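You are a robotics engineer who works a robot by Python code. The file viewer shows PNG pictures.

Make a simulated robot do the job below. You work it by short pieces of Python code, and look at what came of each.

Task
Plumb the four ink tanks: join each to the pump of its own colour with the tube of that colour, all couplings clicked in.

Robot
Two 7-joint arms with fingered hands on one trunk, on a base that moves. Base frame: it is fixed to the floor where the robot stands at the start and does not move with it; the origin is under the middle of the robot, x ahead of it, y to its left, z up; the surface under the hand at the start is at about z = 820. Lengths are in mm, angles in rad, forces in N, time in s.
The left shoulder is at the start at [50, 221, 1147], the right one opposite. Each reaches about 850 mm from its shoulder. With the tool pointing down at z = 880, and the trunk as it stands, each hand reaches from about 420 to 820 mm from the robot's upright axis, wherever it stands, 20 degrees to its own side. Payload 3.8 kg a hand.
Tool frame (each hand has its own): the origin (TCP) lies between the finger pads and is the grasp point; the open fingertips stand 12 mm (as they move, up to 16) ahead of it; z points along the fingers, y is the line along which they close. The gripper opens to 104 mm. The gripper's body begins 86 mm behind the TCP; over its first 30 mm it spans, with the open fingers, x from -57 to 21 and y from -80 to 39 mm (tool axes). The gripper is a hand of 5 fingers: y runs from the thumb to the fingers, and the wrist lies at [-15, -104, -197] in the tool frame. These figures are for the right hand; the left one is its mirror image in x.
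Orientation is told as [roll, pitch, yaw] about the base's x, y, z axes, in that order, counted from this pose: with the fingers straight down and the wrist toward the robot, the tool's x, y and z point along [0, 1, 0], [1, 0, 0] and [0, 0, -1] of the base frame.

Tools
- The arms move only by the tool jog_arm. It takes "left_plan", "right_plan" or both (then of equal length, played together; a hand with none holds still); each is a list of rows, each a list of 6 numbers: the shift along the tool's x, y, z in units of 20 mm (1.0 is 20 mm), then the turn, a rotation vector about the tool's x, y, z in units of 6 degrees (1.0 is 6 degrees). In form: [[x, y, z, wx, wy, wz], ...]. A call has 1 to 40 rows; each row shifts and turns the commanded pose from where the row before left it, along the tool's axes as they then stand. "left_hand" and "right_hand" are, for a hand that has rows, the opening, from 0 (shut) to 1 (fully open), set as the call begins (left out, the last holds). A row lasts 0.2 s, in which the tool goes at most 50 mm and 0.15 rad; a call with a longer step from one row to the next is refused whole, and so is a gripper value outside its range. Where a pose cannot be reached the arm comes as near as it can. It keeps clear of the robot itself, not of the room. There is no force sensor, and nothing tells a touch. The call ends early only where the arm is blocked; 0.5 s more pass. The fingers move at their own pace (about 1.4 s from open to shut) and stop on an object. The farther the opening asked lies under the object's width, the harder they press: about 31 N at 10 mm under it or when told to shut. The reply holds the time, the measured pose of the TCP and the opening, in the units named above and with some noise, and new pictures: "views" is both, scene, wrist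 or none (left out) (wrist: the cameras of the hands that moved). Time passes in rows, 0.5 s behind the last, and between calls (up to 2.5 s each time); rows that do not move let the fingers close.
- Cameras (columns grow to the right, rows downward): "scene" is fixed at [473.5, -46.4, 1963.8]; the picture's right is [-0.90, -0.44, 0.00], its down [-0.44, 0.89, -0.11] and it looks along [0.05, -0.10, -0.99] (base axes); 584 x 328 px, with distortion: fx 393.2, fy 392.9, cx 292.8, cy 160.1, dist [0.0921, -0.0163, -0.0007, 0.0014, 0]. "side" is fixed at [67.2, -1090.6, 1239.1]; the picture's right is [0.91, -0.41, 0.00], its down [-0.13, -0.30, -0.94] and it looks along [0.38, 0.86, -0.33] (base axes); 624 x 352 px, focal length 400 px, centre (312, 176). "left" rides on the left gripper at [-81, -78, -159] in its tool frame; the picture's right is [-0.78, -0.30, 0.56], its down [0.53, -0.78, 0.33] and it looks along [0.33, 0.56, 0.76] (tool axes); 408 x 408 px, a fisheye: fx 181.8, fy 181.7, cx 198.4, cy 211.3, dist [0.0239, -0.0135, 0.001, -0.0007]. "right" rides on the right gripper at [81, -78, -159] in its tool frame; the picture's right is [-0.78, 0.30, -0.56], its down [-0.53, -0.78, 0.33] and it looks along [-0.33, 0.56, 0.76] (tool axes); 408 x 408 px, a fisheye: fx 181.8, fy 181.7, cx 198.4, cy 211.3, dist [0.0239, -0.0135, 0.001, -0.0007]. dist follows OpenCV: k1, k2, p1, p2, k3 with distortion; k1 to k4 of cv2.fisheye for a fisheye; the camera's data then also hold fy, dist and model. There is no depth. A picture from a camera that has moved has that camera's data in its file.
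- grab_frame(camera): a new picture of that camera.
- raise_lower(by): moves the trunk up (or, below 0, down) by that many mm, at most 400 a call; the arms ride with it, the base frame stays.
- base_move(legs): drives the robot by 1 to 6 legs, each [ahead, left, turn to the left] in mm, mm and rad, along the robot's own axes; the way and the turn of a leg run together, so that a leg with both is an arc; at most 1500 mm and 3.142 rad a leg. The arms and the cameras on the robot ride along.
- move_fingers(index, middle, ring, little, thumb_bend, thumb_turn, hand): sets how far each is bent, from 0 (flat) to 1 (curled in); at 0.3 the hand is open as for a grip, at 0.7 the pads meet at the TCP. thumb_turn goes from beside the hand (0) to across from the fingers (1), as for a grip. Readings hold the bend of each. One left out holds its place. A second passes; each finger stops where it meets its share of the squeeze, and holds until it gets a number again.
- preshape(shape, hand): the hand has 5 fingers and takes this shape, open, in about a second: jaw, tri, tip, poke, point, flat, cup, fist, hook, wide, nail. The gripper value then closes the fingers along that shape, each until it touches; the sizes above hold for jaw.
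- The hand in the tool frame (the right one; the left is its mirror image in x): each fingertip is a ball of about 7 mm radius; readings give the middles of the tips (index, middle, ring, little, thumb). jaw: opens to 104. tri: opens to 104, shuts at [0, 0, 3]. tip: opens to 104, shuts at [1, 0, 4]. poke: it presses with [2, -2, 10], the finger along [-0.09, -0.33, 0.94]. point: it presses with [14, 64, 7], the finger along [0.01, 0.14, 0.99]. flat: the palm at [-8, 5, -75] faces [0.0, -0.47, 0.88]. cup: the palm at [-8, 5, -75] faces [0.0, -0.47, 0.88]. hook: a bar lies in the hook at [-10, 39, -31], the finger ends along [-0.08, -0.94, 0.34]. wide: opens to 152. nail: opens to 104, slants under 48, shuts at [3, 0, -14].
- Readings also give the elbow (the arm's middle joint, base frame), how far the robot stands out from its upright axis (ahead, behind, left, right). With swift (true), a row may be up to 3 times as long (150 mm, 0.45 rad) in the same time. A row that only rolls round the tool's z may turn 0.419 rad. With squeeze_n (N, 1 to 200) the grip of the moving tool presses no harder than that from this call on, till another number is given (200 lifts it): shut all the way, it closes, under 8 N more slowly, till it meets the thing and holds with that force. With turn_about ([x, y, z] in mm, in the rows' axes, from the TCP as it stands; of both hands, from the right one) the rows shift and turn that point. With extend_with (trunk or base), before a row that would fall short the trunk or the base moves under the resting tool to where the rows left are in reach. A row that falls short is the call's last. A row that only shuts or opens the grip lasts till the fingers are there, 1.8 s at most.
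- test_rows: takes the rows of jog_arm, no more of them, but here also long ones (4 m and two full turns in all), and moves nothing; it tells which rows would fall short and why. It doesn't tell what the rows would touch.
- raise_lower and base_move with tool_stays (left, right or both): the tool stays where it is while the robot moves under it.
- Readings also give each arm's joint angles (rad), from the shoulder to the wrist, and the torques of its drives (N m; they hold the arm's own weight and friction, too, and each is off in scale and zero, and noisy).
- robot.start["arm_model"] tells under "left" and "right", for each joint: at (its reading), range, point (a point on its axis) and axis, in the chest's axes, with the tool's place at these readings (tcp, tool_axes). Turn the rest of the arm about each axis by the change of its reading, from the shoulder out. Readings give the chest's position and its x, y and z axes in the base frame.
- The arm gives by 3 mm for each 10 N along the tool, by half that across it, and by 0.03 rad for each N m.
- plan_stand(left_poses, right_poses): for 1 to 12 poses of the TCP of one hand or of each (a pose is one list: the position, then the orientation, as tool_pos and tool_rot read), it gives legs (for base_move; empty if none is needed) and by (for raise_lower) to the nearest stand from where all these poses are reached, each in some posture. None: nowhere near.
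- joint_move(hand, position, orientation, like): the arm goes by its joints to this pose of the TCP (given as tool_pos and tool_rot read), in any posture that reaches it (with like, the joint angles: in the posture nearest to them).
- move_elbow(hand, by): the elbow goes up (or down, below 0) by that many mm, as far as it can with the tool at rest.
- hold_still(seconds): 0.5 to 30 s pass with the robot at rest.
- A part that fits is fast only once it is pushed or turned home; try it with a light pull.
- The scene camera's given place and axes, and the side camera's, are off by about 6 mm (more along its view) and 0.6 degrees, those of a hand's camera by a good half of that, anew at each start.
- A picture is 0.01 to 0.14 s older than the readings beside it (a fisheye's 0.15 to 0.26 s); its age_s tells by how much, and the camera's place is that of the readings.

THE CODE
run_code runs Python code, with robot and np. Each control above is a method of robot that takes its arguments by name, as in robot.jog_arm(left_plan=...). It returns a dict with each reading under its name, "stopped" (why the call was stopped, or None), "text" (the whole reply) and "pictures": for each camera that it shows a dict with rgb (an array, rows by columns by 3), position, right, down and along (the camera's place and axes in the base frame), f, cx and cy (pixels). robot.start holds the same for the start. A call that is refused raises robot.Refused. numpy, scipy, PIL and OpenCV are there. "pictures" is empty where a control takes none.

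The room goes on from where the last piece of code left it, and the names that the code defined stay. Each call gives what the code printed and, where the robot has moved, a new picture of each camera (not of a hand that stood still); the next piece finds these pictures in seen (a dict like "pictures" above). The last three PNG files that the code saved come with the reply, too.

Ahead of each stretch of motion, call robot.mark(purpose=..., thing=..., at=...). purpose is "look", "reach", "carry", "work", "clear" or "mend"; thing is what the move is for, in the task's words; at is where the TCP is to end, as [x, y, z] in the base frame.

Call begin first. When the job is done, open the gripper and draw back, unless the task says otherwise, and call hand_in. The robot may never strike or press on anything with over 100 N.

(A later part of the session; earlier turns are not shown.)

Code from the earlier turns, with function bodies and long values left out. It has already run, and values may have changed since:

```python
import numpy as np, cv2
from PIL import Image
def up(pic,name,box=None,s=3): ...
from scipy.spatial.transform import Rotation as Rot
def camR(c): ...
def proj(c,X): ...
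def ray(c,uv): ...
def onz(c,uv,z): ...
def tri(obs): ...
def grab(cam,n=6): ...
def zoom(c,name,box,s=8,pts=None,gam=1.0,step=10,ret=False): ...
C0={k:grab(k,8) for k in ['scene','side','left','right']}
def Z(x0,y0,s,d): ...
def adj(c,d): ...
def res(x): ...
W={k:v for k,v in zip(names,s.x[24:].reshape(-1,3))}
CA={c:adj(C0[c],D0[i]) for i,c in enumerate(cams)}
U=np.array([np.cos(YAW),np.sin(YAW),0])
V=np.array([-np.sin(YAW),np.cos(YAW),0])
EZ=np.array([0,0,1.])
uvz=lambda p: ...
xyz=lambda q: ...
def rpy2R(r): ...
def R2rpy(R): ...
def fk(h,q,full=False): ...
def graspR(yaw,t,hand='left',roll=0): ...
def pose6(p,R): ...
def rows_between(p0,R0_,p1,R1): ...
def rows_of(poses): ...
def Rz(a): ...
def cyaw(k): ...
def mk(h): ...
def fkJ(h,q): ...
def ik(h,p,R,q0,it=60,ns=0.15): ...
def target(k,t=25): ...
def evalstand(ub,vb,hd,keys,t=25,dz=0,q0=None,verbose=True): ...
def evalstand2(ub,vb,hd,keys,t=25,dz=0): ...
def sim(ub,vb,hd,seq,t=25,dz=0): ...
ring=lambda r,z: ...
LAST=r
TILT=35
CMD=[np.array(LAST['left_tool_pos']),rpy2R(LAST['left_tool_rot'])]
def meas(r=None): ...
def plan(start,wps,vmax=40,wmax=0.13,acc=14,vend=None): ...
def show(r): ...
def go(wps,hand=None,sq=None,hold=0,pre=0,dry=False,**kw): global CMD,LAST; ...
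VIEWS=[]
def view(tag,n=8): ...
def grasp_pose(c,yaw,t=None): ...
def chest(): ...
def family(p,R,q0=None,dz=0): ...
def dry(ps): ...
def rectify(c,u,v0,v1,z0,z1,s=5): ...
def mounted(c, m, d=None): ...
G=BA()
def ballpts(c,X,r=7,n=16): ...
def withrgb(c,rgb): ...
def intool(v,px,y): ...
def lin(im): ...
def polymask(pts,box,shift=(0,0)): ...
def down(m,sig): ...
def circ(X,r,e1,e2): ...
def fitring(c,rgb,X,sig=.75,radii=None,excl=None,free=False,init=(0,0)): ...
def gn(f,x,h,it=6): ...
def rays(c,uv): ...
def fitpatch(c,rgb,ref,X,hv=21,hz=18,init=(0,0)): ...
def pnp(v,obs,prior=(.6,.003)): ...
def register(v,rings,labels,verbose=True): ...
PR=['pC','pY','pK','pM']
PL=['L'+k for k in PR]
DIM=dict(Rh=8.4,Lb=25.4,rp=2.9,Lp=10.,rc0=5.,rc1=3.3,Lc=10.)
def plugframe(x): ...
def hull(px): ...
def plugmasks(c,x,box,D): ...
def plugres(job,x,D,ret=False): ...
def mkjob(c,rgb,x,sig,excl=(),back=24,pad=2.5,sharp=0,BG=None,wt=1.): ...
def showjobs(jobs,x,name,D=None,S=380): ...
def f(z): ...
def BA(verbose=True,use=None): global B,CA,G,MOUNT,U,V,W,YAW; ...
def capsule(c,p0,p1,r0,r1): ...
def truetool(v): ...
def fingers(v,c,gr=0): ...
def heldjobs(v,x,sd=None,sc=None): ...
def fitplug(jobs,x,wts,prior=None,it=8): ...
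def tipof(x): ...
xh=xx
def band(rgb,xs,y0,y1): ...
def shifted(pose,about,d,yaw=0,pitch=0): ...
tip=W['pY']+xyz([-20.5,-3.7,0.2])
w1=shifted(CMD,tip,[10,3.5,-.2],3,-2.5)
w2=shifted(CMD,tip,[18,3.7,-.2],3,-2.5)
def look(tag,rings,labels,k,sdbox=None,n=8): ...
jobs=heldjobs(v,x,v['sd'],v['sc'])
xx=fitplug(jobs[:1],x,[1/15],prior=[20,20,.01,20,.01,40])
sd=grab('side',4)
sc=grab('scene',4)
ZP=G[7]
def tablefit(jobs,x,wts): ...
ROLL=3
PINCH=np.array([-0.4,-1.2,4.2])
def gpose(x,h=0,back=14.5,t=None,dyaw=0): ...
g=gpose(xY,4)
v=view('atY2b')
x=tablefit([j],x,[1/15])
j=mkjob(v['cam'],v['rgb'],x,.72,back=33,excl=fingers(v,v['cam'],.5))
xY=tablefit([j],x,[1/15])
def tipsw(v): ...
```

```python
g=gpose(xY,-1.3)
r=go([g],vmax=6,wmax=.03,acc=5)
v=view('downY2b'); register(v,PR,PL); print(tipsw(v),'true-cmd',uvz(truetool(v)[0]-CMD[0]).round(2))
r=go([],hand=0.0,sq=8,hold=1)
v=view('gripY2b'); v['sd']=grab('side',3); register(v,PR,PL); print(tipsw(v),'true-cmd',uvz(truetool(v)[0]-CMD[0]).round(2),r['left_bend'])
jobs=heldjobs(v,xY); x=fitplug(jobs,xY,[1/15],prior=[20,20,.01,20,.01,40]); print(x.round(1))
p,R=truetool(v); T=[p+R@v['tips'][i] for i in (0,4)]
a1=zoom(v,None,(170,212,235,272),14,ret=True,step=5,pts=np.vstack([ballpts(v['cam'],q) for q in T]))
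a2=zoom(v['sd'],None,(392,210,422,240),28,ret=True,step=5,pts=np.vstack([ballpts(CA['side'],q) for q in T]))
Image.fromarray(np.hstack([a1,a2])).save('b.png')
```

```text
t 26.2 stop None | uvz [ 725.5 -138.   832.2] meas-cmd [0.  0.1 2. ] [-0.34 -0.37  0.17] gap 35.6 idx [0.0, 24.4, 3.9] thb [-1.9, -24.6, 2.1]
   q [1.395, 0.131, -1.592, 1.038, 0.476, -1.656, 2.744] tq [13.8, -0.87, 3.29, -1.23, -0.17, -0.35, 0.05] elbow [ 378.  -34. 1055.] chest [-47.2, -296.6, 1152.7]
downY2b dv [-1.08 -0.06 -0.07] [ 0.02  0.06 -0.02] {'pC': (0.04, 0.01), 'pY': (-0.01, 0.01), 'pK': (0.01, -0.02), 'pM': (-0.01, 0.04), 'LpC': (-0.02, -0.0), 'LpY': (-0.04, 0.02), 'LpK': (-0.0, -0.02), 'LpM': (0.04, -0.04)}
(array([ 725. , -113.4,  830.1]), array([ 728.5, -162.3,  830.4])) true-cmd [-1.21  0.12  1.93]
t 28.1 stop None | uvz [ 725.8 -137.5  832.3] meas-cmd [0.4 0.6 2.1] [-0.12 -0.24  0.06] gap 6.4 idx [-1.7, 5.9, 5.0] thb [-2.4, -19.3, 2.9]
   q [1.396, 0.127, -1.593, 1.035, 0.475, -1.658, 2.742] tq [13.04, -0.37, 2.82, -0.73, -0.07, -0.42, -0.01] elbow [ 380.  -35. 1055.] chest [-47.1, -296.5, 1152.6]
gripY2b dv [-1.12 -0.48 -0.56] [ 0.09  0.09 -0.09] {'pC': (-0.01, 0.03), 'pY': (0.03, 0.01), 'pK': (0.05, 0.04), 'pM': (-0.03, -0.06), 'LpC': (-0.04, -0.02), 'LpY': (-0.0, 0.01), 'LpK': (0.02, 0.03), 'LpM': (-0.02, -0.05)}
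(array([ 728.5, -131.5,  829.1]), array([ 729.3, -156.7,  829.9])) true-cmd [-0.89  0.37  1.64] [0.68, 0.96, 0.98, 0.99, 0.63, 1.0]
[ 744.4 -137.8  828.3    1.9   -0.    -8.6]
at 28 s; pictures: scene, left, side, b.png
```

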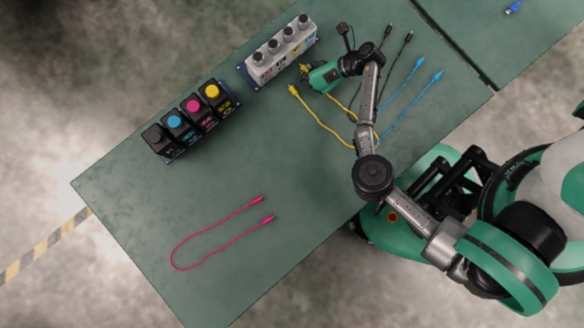

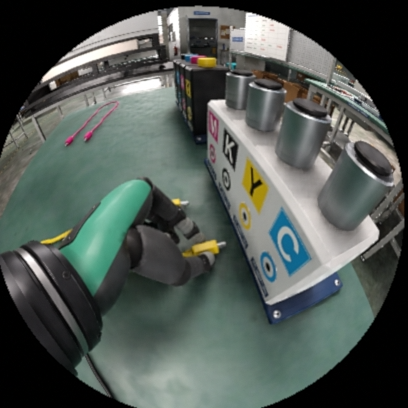

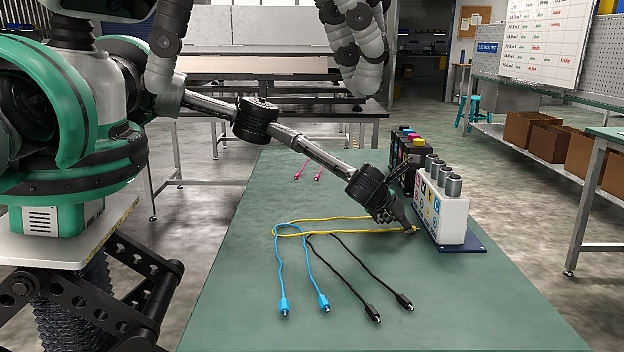

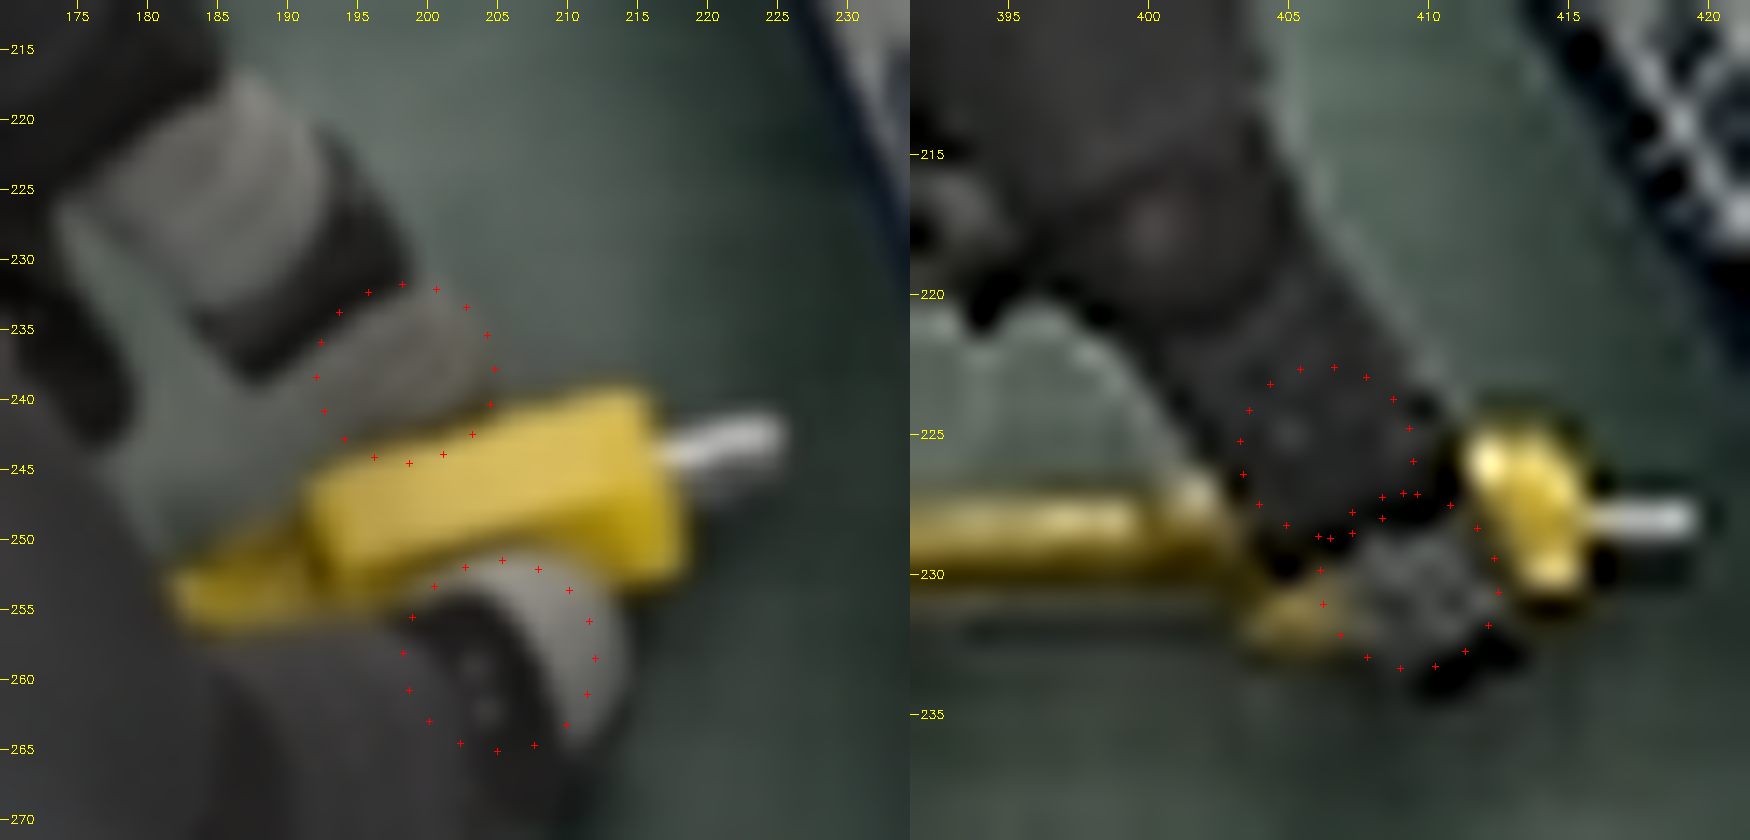

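```python
xg=x.copy(); F=plugframe(xg)[0]
robot.mark(purpose='carry',thing='yellow tube coupling to the yellow pump',at=[float(q) for q in shifted(CMD,F,[26,-7,42],-2)[0]])
r=go([shifted(CMD,F,[0,-1,16],-.5),shifted(CMD,F,[2,-7,42],-2)],vmax=12,wmax=.05,acc=6)
def held(v,x,wts=(1/15,1/40,1/10),name='a.png',px=None,zp=5):
    if px is not None: x=np.r_[uvz(onz(v['cam'],px,x[2])),x[3:]]
    for it in range(2):
        jobs=heldjobs(v,x); x=fitplug(jobs,x,[1/15],prior=[20,20,.01,20,.01,40],it=5)
    jobs=heldjobs(v,x,v['sd'],v['sc']); x1=x.copy()
    print('hand only',x1.round(1),'rms',np.sqrt(np.mean(plugres(jobs[0],x1,DIM)**2)).round(1))
    for nm,js in [('hand+side',[0,1]),('hand+scene',[0,2]),('all',[0,1,2])]:
        xx=fitplug([jobs[i] for i in js],x1,[wts[i] for i in js],prior=[20,20,zp,20,1.0,40],it=6); print(nm,xx.round(1),'tip',tipof(xx).round(1))
    showjobs(jobs,xx,name,S=480); return xx
v=look('offpYb',PR,PL,'pY'); print(tipsw(v),r['left_bend'],'socket',uvz(W['pY']).round(1))
xh=held(v,xg+[2,-4,40,-2,0,0])
```

```text
t 29.8 stop None | uvz [ 725.6 -145.   872.7] meas-cmd [-1.8 -0.6  0.5] [-0.08 -0.07  0.12] gap 0.0 idx [-2.0, 4.5, 4.7] thb [-0.4, -7.5, 3.1]
   q [1.463, 0.161, -1.581, 1.124, 0.513, -1.707, 2.702] tq [16.56, -0.42, 4.63, -0.15, -0.72, -0.2, 0.25] elbow [ 381.  -24. 1074.] chest [-45.6, -294.9, 1152.7]
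offpYb dv [-0.93  0.03 -1.49] [0.13 0.09 0.04] {'pC': (0.01, -0.07), 'pY': (0.01, 0.07), 'pK': (0.06, -0.02), 'pM': (-0.02, -0.03), 'LpC': (-0.03, 0.01), 'LpY': (-0.05, 0.03), 'LpK': (0.05, 0.04), 'LpM': (-0.04, -0.04)}
(array([ 728.6, -139.9,  868.9]), array([ 726.7, -151.9,  868.7])) [0.7, 0.93, 0.95, 0.96, 0.7, 1.0] socket [ 770.7 -141.4  868.5]
hand only [ 744.7 -140.5  868.3   -4.5   -0.    -8.5] rms 5.3
hand+side [ 743.6 -140.5  866.7    5.8   -0.3   -6.5] tip [ 753.5 -139.5  866.6]
hand+scene [ 744.8 -141.   868.6   -8.    -0.   -22.4] tip [ 754.7 -142.4  868.6]
all [ 744.1 -140.4  866.8    0.4    0.1  -35.8] tip [ 754.1 -140.3  866.9]
at 30 s; pictures: scene, left, side, b.png, a.png
```

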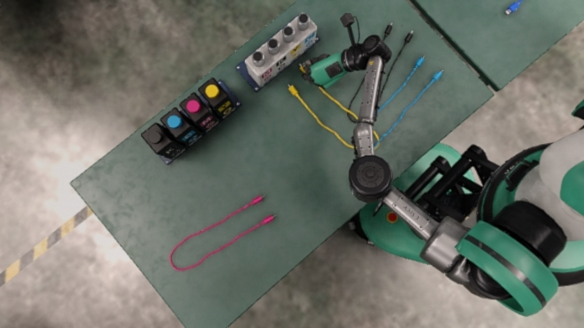

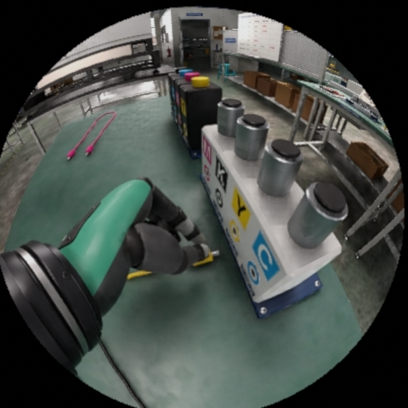

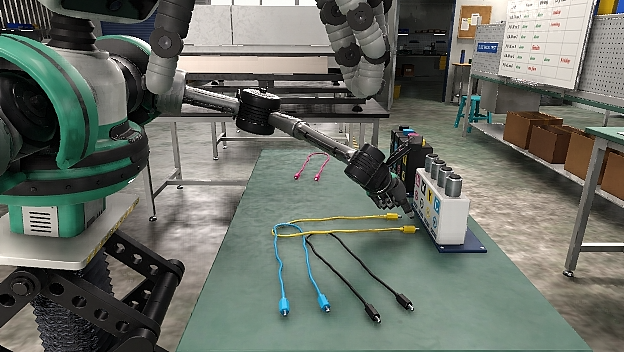

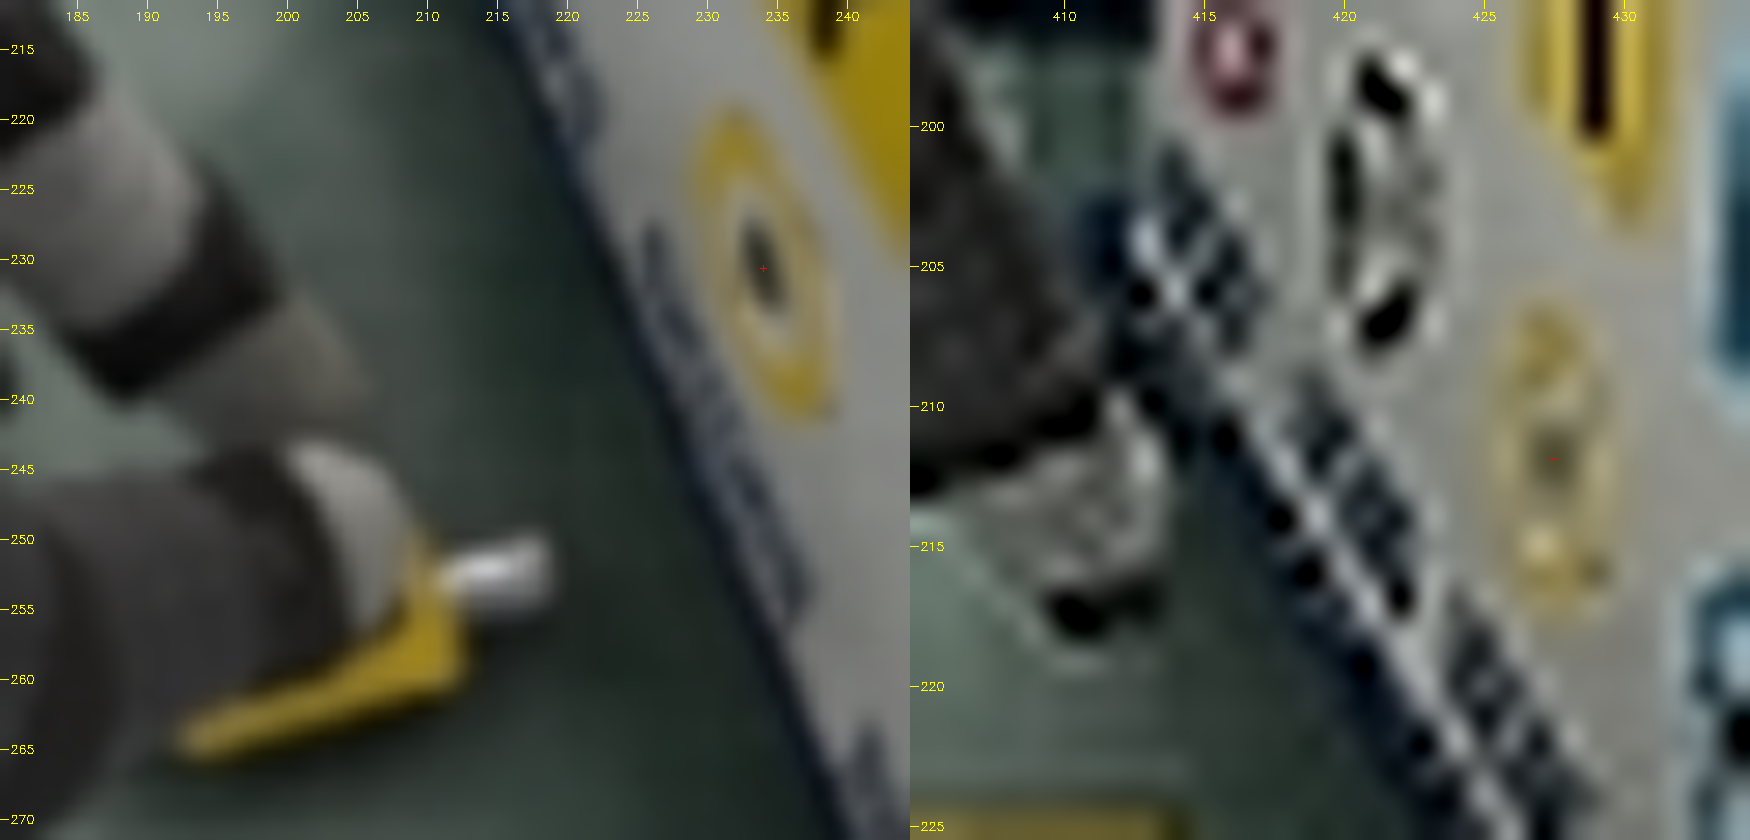

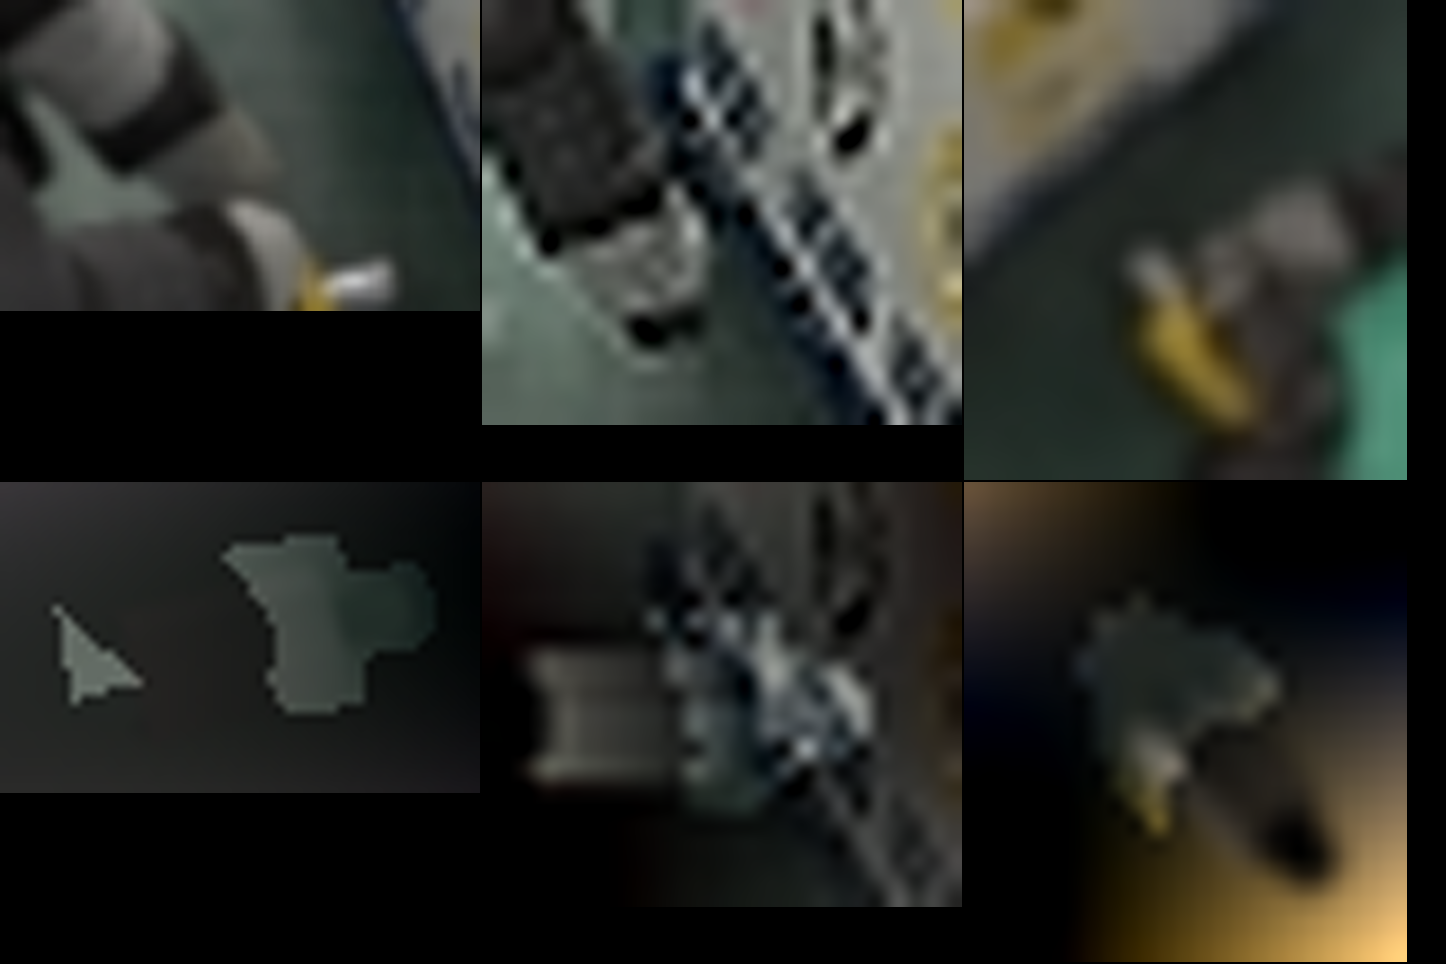

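```python
sd=grab('side',4)
pr=np.array(LAST['right_tool_pos']); Rr=rpy2R(LAST['right_tool_rot']); T=[pr+Rr@np.array(q) for q in LAST['right_fingertips']]
zoom(sd,'a.png',(125,0,405,110),6,gam=.8,step=20,pts=np.vstack([ballpts(CA['side'],q,n=10) for q in T]))
ims=[zoom(VIEWS[i],None,(b[0]-20,b[1]-20,b[0]+20,b[1]+20),11,ret=True,gam=1.3) for i,b in [(1,(272,275)),(2,(286,269)),(3,(286,269))]]+[zoom(C0['scene'],None,(290,40,330,80),11,ret=True,gam=1.3)]
Image.fromarray(np.hstack(ims)).save('b.png')
v=VIEWS[-1]; zoom(v,'c.png',(130,185,230,285),11,gam=.6)
```

```text
at 30 s; pictures: a.png, b.png, c.png
```

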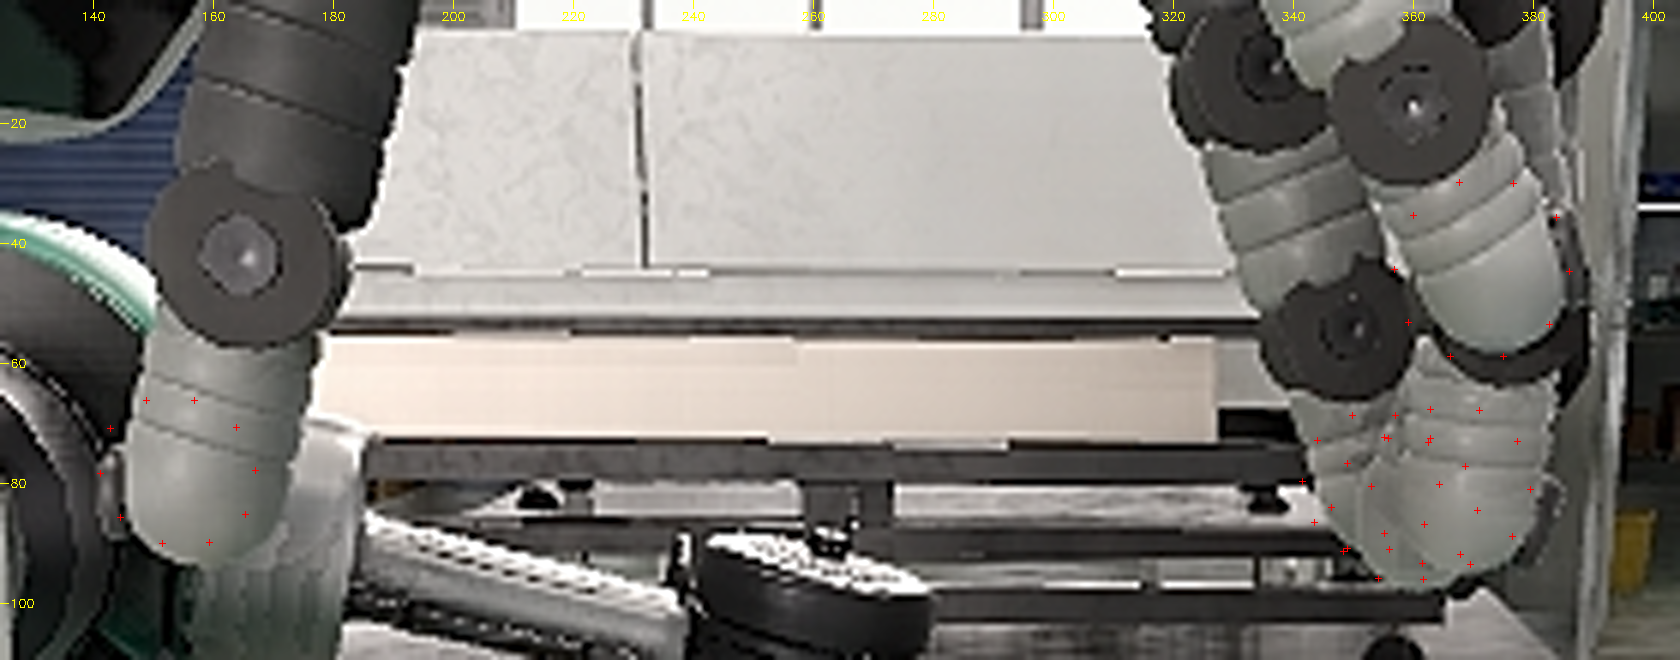

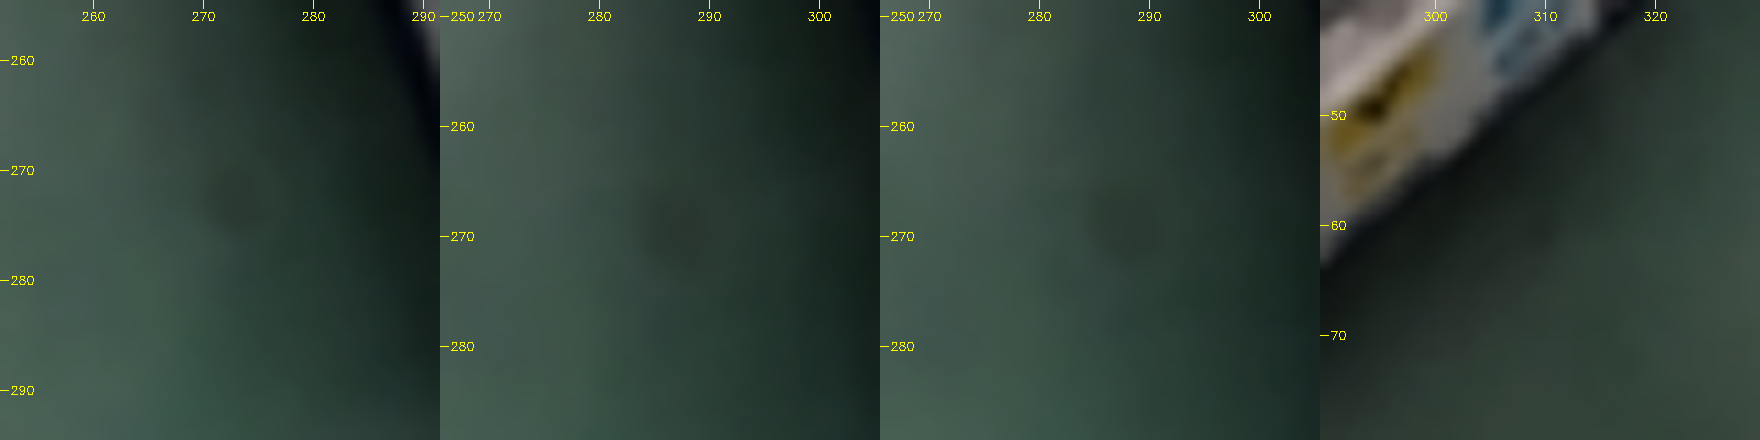

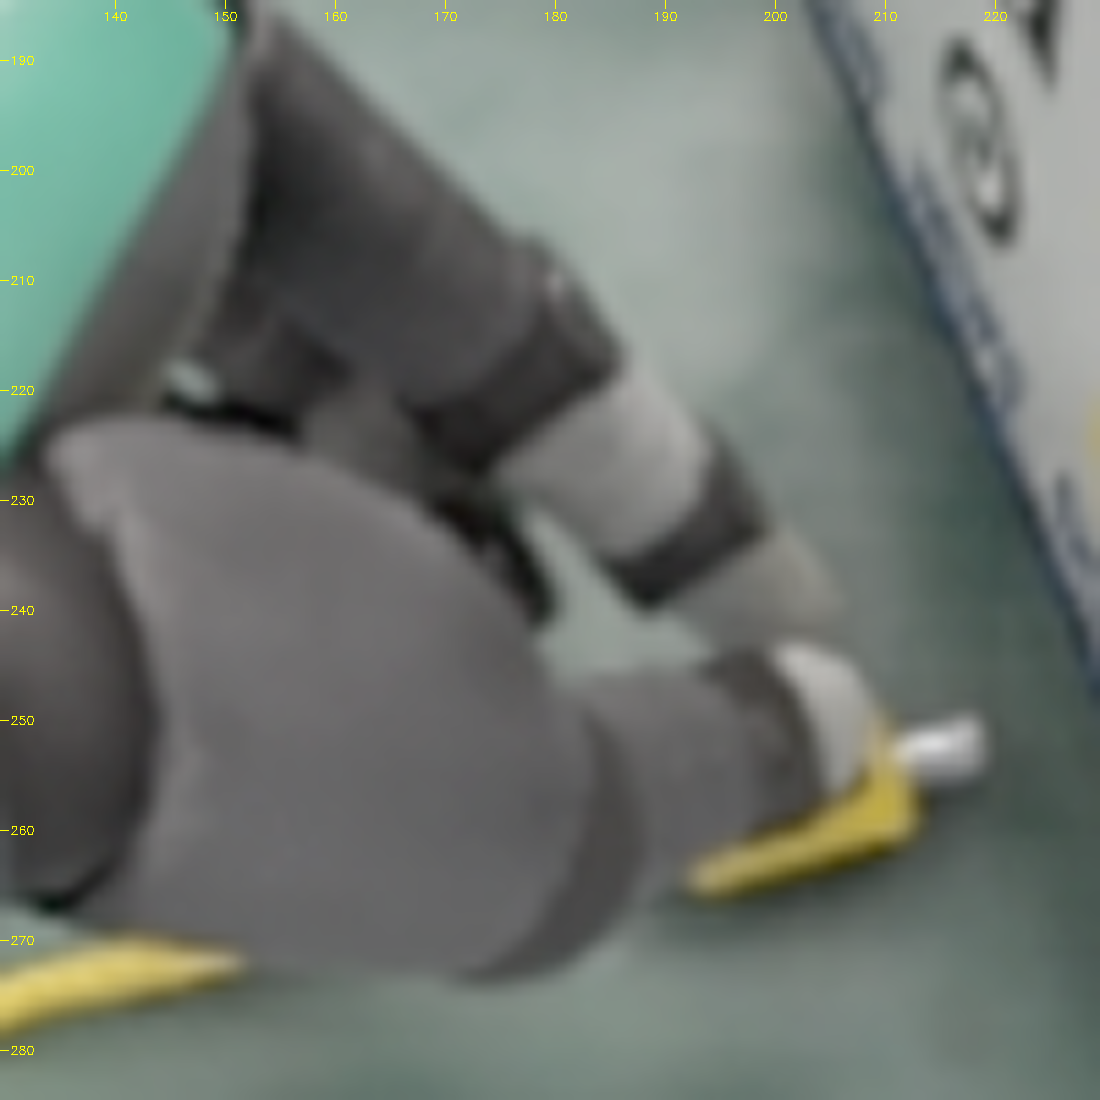

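```python
vg=[q for q in VIEWS if q['tag']=='gripY2b'][0]; vn=VIEWS[-1]
x=np.r_[uvz(onz(vg['cam'],(216.7,245),ZP)),0,0,-12]
for it in range(2): jobs=heldjobs(vg,x,vg['sd']); x=fitplug(jobs[:1],x,[1/15],prior=[20,20,.01,20,.01,40])
print('at grip',x.round(1)); x2=fitplug(jobs,x,[1/15,1/40],prior=[20,20,5,20,2,40]); print(x2.round(1),tipsw(vg))
xn=np.r_[uvz(onz(vn['cam'],(211,253.5),ZP)),0,0,0]
jn=[mkjob(vn['cam'],vn['rgb'],xn,.72,back=33,excl=fingers(vn,vn['cam'],1.5)),mkjob(CA['side'],vn['sd']['rgb'],xn,.3,back=33,pad=1.5,sharp=.8)]
xn=tablefit(jn,xn,[1/15,1/30]); print('now',xn.round(1))
showjobs(jobs+jn,x,'a.png',S=400); showjobs(jn,xn,'b.png',S=500)
pts=[(VIEWS[1]['cam'],(272.6,273.0)),(VIEWS[2]['cam'],(286.6,269.2)),(VIEWS[3]['cam'],(287.6,268.6)),(CA['scene'],(309.6,60.5))]
X,e=tri(pts); print(uvz(X),e)
ims=[]
for q in VIEWS[4:]:
    b=proj(q['cam'],X).astype(int); ims.append(zoom(q,None,(b[0]-12,b[1]-12,b[0]+12,b[1]+12),12,ret=True,gam=.8,pts=proj(q['cam'],X),step=5))
im=np.hstack(ims).astype(float); Image.fromarray(np.clip((im-50)*3,0,255).astype(np.uint8)).save('c.png')
```

```text
at grip [ 744.3 -145.2  828.2    2.3    0.    -6.6]
[ 744.8 -144.6  827.2    1.1    2.3   -5.9] (array([ 728.5, -131.5,  829.1]), array([ 729.3, -156.7,  829.9]))
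now [ 743.4 -144.2  828.2   -2.2   -0.    -0. ]
[ 741.844 -174.777  820.218] [array([-0.1, -0.2]), array([0.1, 0.1]), array([0.1, 0.1]), array([0.1, 0.2])]
at 30 s; pictures: a.png, b.png, c.png
```

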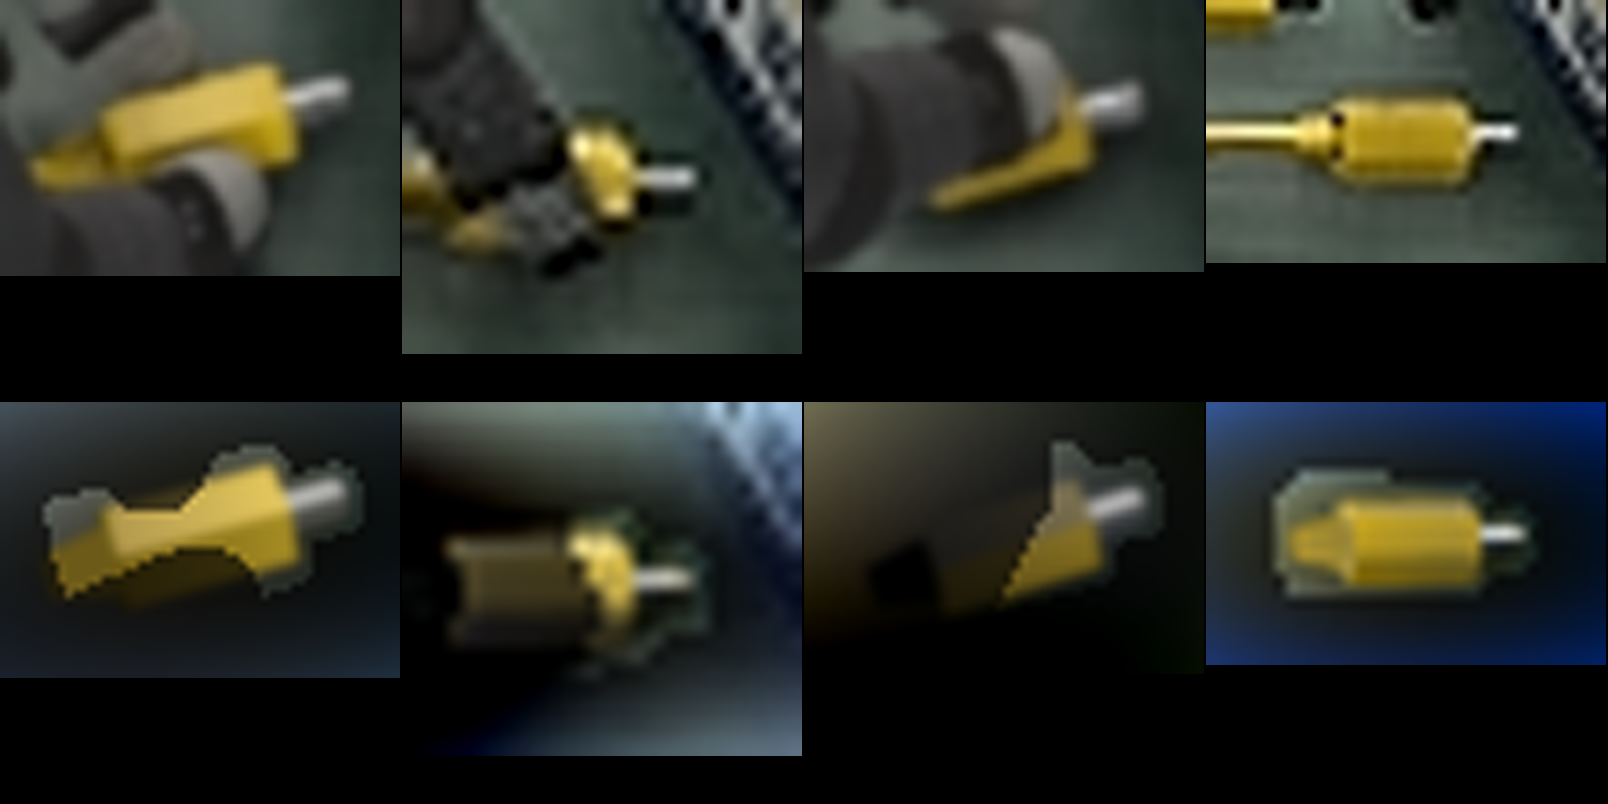

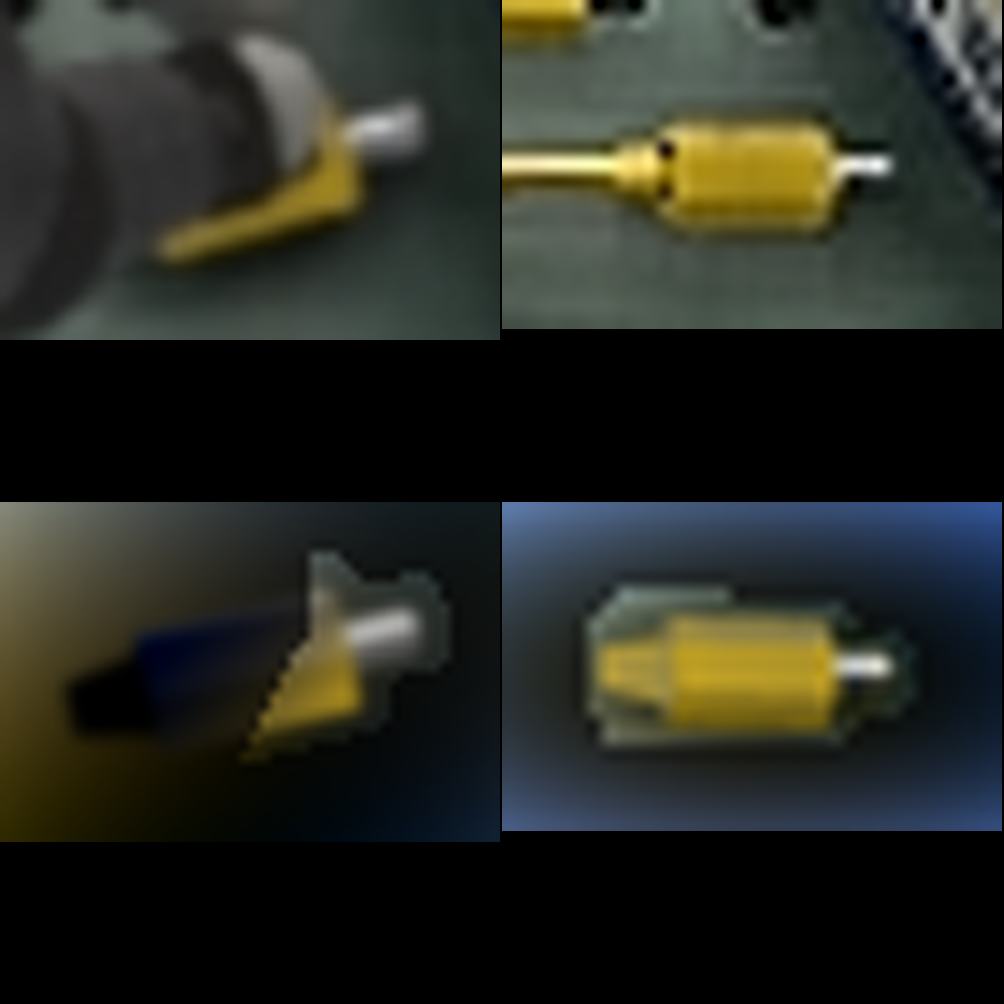

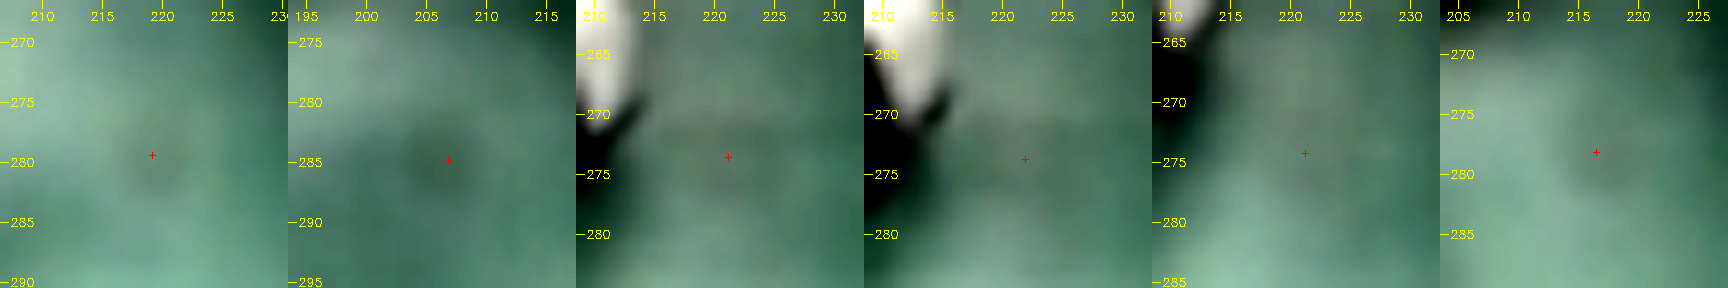

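```python
ZP=827.5; xn[2]=ZP
robot.mark(purpose='mend',thing='yellow tube coupling',at=[float(q) for q in plugframe(xn)[0]-14*U])
r=robot.preshape(shape='nail',hand='left'); LAST=r; print(r['left_fingertips'],r['left_bend'])
F,a,_,_=plugframe(np.r_[xn[:3],-1.5,0,0]); R=graspR(np.arctan2(a[1],a[0]),17)
hv=(F-14.5*a+30*EZ-R@np.array([-3,0,-12.]),R)
r=go([hv],hand=0.27,sq=200,vmax=12,wmax=.07,acc=6,hold=2)
print(r['left_fingertips'],r['left_bend'])
v=view('hovNail'); v['sd']=grab('side',3); v['sc']=grab('scene',3); v['dv']=np.zeros(6); v['cam']=mounted(v,MOUNT)
p,R=v['tool']; T=[p+R@q for q in v['tips']]
a1=zoom(v,None,(130,185,230,285),9,ret=True,gam=.7,pts=np.vstack([ballpts(v['cam'],q) for q in (T[0],T[4])]))
a2=zoom(v['sd'],None,(370,180,430,240),15,ret=True,gam=.7,pts=np.vstack([ballpts(CA['side'],q) for q in (T[0],T[4])]))
Image.fromarray(np.hstack([a1,a2])).save('a.png'); zoom(v['sd'],'b.png',(340,100,480,250),7); zoom(v['sc'],'c.png',(270,10,370,100),10,gam=.7)
```

```text
[[-0.5, 52.6, 4.0], [9.2, -3.7, -46.7], [26.1, -7.4, -55.4], [35.8, -8.2, -62.2], [0.2, -54.9, 3.2]] [0.33, 0.93, 0.95, 0.96, 0.32, 0.98]
t 32.9 stop None | uvz [ 730.  -145.4  844.1] meas-cmd [ 0.4 -1.6 -1. ] [ 0.06  0.1  -0.1 ] gap 28.4 idx [-1.6, 20.8, -13.7] thb [-2.2, -22.3, -15.1]
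   q [1.466, 0.023, -1.499, 0.778, 0.681, -1.651, 2.339] tq [17.1, -0.81, 2.33, -0.41, -0.81, -0.29, 0.24] elbow [ 384.  -67. 1077.] chest [-45.6, -294.9, 1152.7]
[[-1.6, 20.8, -13.7], [9.2, -3.7, -46.7], [24.9, -6.7, -54.6], [35.8, -8.2, -62.2], [-2.2, -22.3, -15.1]] [0.71, 0.93, 0.95, 0.96, 0.5, 1.0]
at 33 s; pictures: scene, left, side, a.png, b.png, c.png
```

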